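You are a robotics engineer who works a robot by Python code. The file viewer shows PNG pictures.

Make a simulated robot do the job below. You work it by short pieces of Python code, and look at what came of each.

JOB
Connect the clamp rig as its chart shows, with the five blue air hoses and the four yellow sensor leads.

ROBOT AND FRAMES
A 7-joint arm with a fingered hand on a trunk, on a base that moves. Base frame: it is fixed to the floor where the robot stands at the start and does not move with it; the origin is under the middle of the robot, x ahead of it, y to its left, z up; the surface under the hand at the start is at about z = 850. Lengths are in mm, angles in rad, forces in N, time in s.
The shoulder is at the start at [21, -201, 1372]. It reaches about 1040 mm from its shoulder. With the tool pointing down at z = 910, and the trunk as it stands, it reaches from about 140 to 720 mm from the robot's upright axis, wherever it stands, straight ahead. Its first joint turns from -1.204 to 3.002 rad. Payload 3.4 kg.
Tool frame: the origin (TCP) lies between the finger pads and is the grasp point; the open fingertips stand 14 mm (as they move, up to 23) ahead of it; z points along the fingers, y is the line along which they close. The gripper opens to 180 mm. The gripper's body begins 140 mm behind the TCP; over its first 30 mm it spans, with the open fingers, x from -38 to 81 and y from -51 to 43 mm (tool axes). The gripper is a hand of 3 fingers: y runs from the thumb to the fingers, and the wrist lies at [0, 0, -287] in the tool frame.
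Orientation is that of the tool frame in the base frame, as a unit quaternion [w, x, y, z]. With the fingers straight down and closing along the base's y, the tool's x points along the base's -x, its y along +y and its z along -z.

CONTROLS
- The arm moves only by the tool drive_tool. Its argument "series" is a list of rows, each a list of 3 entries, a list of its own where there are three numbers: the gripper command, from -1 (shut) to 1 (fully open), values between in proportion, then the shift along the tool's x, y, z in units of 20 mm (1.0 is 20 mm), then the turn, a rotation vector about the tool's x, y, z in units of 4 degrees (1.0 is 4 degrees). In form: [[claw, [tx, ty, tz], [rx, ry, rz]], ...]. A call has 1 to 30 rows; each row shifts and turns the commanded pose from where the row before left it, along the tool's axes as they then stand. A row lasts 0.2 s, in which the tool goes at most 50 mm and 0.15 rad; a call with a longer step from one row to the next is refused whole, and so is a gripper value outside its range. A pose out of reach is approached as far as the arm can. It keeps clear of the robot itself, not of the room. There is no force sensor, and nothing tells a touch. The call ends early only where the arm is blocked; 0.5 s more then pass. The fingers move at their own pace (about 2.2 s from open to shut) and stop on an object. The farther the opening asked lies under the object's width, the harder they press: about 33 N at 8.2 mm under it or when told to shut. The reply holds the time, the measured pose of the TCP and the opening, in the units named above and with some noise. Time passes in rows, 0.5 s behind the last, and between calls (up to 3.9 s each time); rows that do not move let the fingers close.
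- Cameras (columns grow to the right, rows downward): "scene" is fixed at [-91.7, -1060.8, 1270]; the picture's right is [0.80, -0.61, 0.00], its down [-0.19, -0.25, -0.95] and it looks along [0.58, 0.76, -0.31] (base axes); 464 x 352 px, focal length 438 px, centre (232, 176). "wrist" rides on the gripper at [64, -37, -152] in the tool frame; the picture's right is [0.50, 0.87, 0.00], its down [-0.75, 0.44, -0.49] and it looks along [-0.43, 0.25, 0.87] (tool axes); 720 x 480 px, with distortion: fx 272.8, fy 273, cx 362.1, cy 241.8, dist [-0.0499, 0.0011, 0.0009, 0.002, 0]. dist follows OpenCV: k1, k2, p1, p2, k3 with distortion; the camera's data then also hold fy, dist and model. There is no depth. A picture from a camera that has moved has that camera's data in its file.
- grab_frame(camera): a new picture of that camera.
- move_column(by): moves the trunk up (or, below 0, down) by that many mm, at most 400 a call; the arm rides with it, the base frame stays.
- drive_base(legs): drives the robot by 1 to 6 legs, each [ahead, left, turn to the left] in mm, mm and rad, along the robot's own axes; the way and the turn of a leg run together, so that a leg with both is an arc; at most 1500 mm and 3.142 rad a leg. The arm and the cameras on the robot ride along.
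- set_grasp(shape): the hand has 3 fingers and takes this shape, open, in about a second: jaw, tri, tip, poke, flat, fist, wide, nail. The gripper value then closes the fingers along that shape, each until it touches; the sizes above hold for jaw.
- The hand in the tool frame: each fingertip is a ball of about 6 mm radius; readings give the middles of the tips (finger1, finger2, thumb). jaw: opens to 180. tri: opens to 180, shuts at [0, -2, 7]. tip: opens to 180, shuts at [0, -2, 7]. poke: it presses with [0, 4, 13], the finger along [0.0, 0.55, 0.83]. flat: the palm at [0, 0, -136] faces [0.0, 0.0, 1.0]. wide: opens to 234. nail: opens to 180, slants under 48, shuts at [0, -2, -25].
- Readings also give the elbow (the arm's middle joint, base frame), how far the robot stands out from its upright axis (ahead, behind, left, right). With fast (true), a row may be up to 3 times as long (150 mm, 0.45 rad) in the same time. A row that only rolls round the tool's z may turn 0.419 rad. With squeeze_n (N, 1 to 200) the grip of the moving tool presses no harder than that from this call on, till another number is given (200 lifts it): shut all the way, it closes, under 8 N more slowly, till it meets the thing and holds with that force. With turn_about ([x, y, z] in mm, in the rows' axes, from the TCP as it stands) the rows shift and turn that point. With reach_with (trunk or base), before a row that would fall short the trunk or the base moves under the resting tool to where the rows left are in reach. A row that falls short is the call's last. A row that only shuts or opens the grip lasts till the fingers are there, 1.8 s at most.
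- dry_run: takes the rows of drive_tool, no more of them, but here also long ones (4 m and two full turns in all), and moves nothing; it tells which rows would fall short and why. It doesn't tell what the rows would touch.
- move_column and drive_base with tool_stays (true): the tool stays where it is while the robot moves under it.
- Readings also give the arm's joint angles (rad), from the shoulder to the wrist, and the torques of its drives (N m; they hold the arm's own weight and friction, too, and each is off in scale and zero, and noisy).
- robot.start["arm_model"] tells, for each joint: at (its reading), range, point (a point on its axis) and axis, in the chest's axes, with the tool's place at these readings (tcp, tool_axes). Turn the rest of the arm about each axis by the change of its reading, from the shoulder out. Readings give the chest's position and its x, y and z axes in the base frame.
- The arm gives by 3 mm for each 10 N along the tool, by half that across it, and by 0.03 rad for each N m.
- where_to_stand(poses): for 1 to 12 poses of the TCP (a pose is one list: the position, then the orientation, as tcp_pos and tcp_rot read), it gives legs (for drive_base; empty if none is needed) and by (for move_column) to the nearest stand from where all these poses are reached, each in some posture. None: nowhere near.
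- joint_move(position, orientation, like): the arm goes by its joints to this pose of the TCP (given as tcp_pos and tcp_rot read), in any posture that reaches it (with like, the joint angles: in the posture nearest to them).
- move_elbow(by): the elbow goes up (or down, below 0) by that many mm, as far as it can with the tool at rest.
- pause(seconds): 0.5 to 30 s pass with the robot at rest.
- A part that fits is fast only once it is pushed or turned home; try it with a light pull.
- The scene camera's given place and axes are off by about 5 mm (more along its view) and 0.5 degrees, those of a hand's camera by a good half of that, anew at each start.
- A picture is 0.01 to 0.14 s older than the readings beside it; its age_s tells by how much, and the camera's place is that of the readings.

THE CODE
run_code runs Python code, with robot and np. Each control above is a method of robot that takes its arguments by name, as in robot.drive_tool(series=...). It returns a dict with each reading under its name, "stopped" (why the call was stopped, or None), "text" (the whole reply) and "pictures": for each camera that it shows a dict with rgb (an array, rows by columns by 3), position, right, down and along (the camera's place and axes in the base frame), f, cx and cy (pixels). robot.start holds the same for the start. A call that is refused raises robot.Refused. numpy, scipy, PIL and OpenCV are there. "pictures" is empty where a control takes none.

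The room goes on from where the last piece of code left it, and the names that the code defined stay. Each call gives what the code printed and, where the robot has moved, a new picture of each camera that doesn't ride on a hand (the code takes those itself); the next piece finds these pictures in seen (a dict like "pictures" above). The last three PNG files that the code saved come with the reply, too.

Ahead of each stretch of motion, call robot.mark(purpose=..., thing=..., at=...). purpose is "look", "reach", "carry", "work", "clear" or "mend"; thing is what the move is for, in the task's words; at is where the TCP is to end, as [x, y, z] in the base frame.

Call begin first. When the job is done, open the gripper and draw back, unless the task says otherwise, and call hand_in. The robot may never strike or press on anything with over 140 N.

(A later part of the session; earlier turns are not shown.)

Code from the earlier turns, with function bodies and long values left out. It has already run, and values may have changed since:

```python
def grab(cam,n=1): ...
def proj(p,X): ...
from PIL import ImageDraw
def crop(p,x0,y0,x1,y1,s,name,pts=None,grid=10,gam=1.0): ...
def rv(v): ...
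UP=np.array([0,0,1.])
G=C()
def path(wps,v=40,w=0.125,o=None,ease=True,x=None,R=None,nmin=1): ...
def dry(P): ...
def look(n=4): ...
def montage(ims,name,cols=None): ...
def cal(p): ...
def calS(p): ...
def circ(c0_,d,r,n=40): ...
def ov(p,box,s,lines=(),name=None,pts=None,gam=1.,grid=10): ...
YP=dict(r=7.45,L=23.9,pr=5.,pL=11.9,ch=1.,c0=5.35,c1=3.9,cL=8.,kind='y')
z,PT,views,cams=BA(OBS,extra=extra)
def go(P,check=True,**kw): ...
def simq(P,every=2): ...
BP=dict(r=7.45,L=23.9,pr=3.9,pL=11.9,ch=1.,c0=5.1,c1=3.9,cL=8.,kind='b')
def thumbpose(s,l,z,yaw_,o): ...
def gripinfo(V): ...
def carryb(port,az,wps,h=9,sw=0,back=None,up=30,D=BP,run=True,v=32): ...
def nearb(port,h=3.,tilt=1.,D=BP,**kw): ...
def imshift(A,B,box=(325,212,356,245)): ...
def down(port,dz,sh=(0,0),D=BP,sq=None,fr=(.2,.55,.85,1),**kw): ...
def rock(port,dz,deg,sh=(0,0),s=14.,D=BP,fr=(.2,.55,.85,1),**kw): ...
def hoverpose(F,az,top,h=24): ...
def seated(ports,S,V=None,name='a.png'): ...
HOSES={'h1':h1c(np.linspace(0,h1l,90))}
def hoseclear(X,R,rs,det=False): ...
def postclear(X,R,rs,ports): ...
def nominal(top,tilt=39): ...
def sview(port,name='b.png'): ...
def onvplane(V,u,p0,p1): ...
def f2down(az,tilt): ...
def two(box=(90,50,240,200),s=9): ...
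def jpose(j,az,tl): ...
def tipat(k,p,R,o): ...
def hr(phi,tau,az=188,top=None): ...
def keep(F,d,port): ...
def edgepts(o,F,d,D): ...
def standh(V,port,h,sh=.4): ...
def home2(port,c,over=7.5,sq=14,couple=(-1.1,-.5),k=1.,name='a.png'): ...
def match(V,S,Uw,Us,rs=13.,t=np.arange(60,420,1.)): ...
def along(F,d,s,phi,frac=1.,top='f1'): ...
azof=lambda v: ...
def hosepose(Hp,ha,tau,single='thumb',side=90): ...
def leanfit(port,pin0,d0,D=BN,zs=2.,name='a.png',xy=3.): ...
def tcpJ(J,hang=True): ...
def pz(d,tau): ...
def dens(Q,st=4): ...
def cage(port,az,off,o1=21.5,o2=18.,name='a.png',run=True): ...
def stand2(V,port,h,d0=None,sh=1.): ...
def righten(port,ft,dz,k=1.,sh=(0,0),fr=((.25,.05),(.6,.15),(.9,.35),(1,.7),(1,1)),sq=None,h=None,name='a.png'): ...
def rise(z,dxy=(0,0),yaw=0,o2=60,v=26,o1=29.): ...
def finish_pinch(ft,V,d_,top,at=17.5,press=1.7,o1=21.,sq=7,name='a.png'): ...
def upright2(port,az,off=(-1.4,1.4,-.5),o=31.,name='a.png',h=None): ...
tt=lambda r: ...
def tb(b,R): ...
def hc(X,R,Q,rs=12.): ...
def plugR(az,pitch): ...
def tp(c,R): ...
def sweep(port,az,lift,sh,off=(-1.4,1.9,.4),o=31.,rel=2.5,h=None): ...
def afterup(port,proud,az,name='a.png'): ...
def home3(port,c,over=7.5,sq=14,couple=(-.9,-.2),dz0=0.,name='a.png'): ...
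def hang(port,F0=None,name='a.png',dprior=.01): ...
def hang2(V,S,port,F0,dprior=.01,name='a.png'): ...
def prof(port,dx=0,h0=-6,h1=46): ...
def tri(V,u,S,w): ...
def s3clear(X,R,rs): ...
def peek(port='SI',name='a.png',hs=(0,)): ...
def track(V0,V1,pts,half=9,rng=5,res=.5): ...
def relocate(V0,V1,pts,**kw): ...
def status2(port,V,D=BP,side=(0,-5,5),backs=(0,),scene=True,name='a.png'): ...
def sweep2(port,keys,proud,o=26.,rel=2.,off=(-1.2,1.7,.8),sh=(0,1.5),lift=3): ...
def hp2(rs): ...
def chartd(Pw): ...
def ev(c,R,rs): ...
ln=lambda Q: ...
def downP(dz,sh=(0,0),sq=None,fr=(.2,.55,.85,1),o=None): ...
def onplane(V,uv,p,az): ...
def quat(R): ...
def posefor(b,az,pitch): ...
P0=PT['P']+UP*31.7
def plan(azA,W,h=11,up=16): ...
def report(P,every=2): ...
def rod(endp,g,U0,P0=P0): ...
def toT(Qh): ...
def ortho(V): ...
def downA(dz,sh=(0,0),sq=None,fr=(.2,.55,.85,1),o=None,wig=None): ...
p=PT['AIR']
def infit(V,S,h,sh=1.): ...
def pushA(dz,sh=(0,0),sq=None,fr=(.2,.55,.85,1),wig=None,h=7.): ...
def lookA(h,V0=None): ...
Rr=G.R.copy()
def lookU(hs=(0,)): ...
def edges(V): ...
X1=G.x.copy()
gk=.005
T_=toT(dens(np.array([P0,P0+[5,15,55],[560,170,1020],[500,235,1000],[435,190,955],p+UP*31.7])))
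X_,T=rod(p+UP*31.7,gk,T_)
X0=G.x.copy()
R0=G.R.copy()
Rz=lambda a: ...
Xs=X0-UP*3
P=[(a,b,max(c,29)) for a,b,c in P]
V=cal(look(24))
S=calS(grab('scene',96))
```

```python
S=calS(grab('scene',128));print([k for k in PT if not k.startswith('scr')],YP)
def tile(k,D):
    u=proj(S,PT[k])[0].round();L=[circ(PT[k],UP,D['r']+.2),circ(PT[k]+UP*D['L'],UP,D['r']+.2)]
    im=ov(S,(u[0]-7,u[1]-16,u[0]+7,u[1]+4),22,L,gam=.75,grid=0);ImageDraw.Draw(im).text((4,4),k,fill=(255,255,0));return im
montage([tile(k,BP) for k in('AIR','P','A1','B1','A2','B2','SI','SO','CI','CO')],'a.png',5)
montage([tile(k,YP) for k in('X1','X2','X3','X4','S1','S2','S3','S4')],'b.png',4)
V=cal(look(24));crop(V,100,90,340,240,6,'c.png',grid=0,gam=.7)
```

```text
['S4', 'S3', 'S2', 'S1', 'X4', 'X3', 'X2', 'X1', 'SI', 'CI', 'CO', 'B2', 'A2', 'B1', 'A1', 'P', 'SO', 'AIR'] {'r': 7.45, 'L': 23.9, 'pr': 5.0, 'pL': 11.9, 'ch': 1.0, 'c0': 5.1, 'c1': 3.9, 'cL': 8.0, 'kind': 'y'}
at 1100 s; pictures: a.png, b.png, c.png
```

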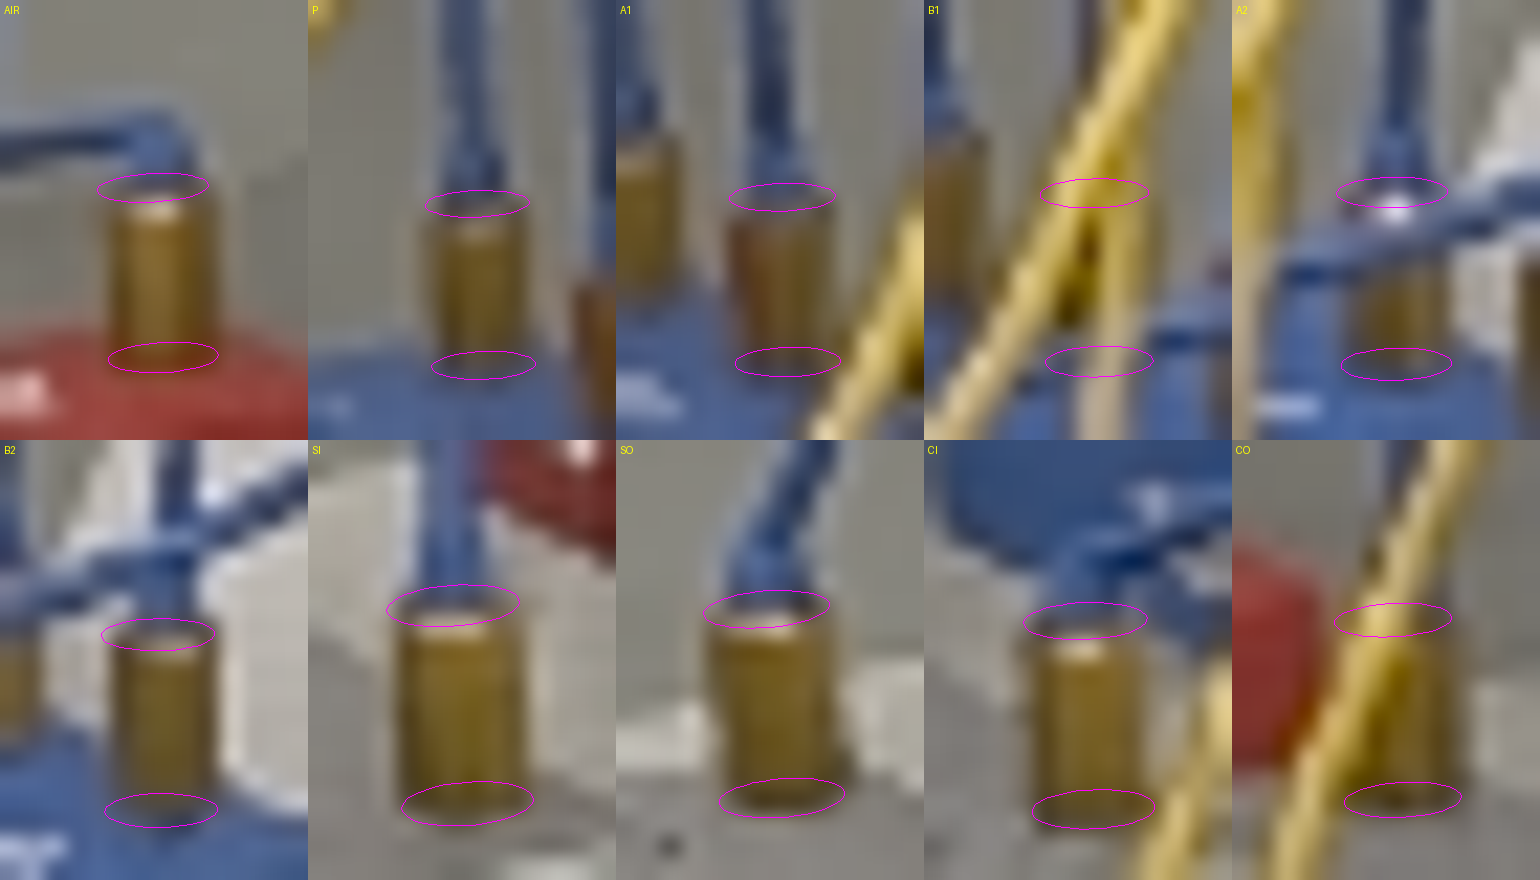

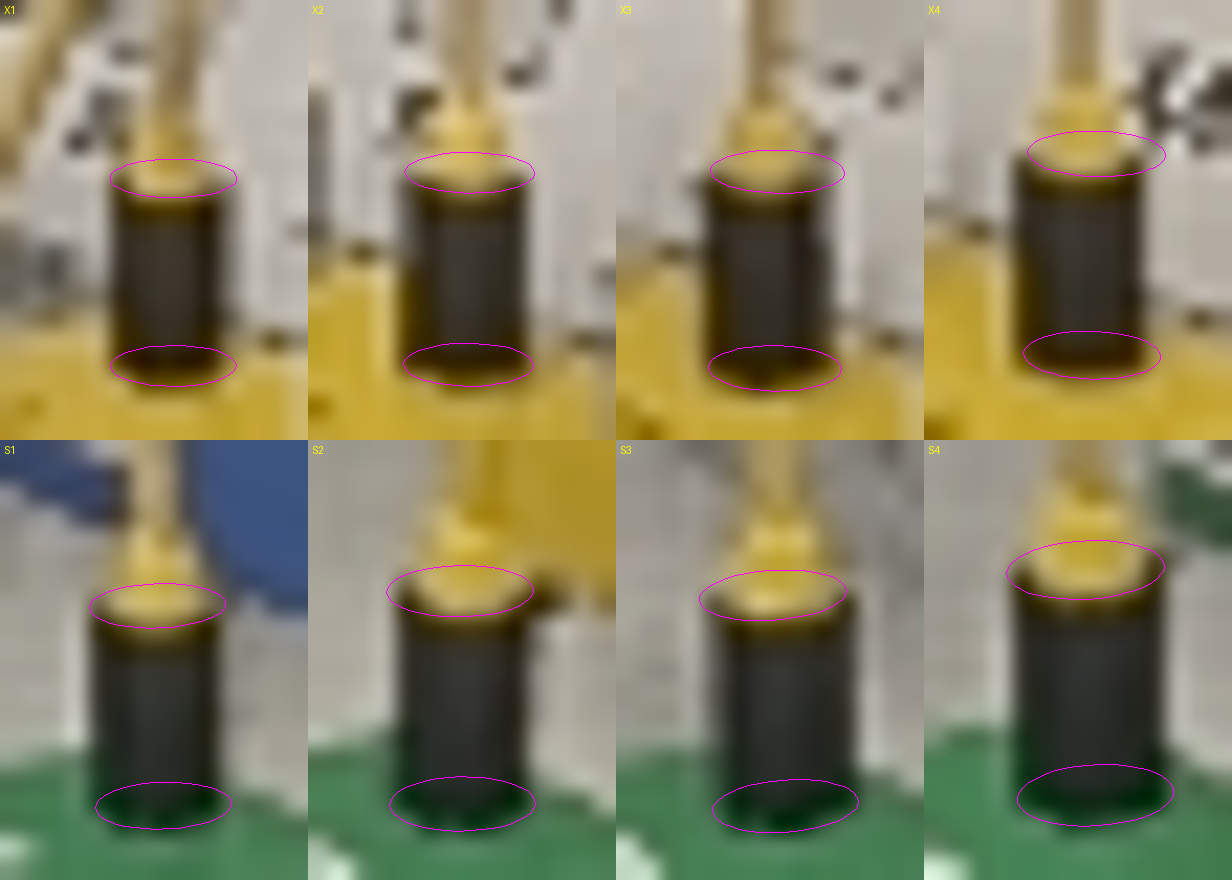

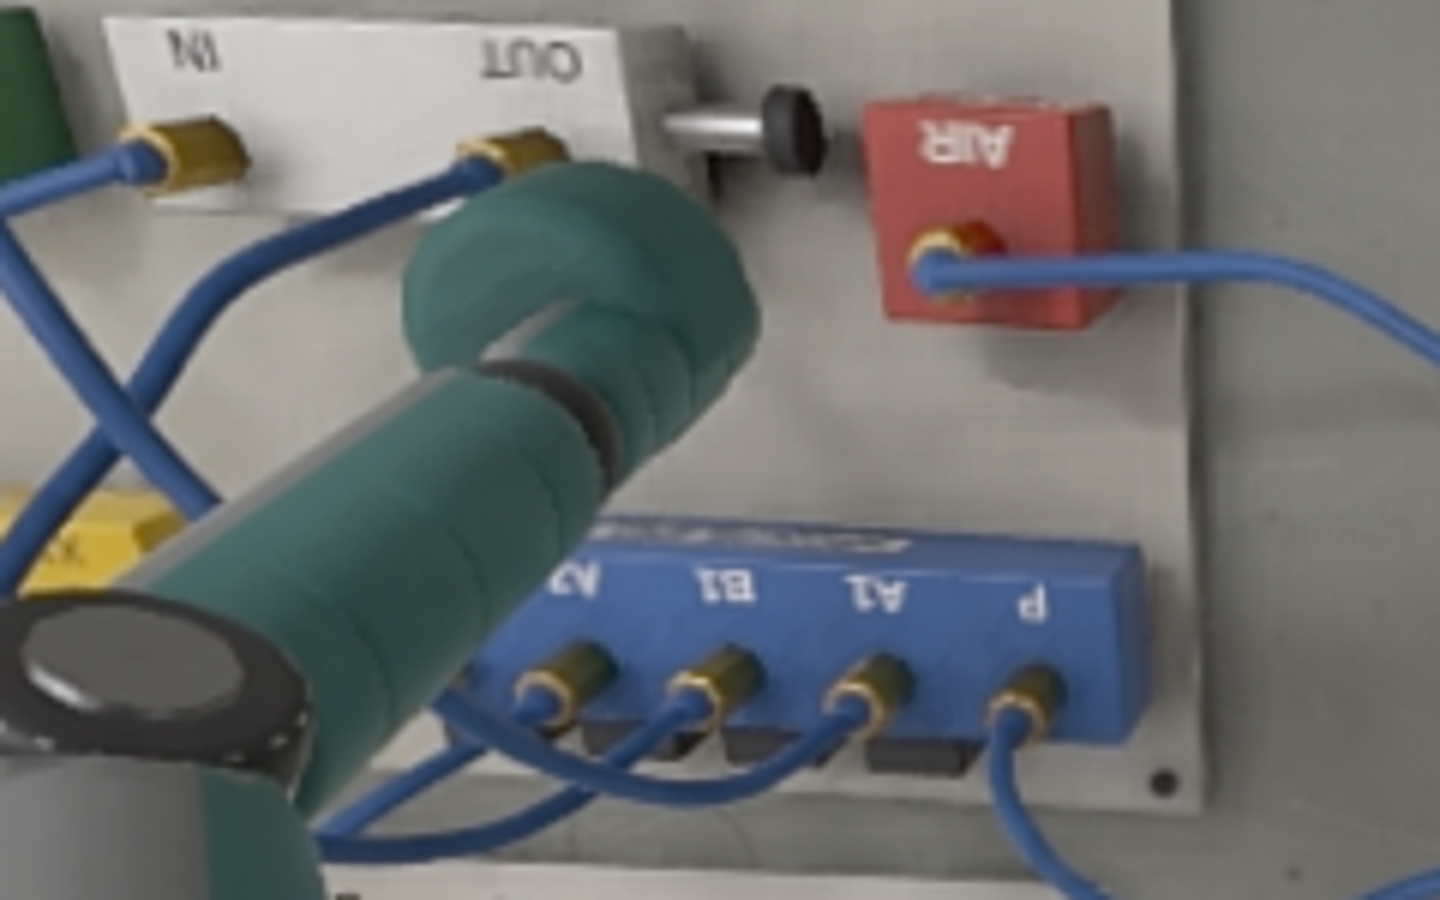

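Request:
hand_in()

```text
Handed in.
```

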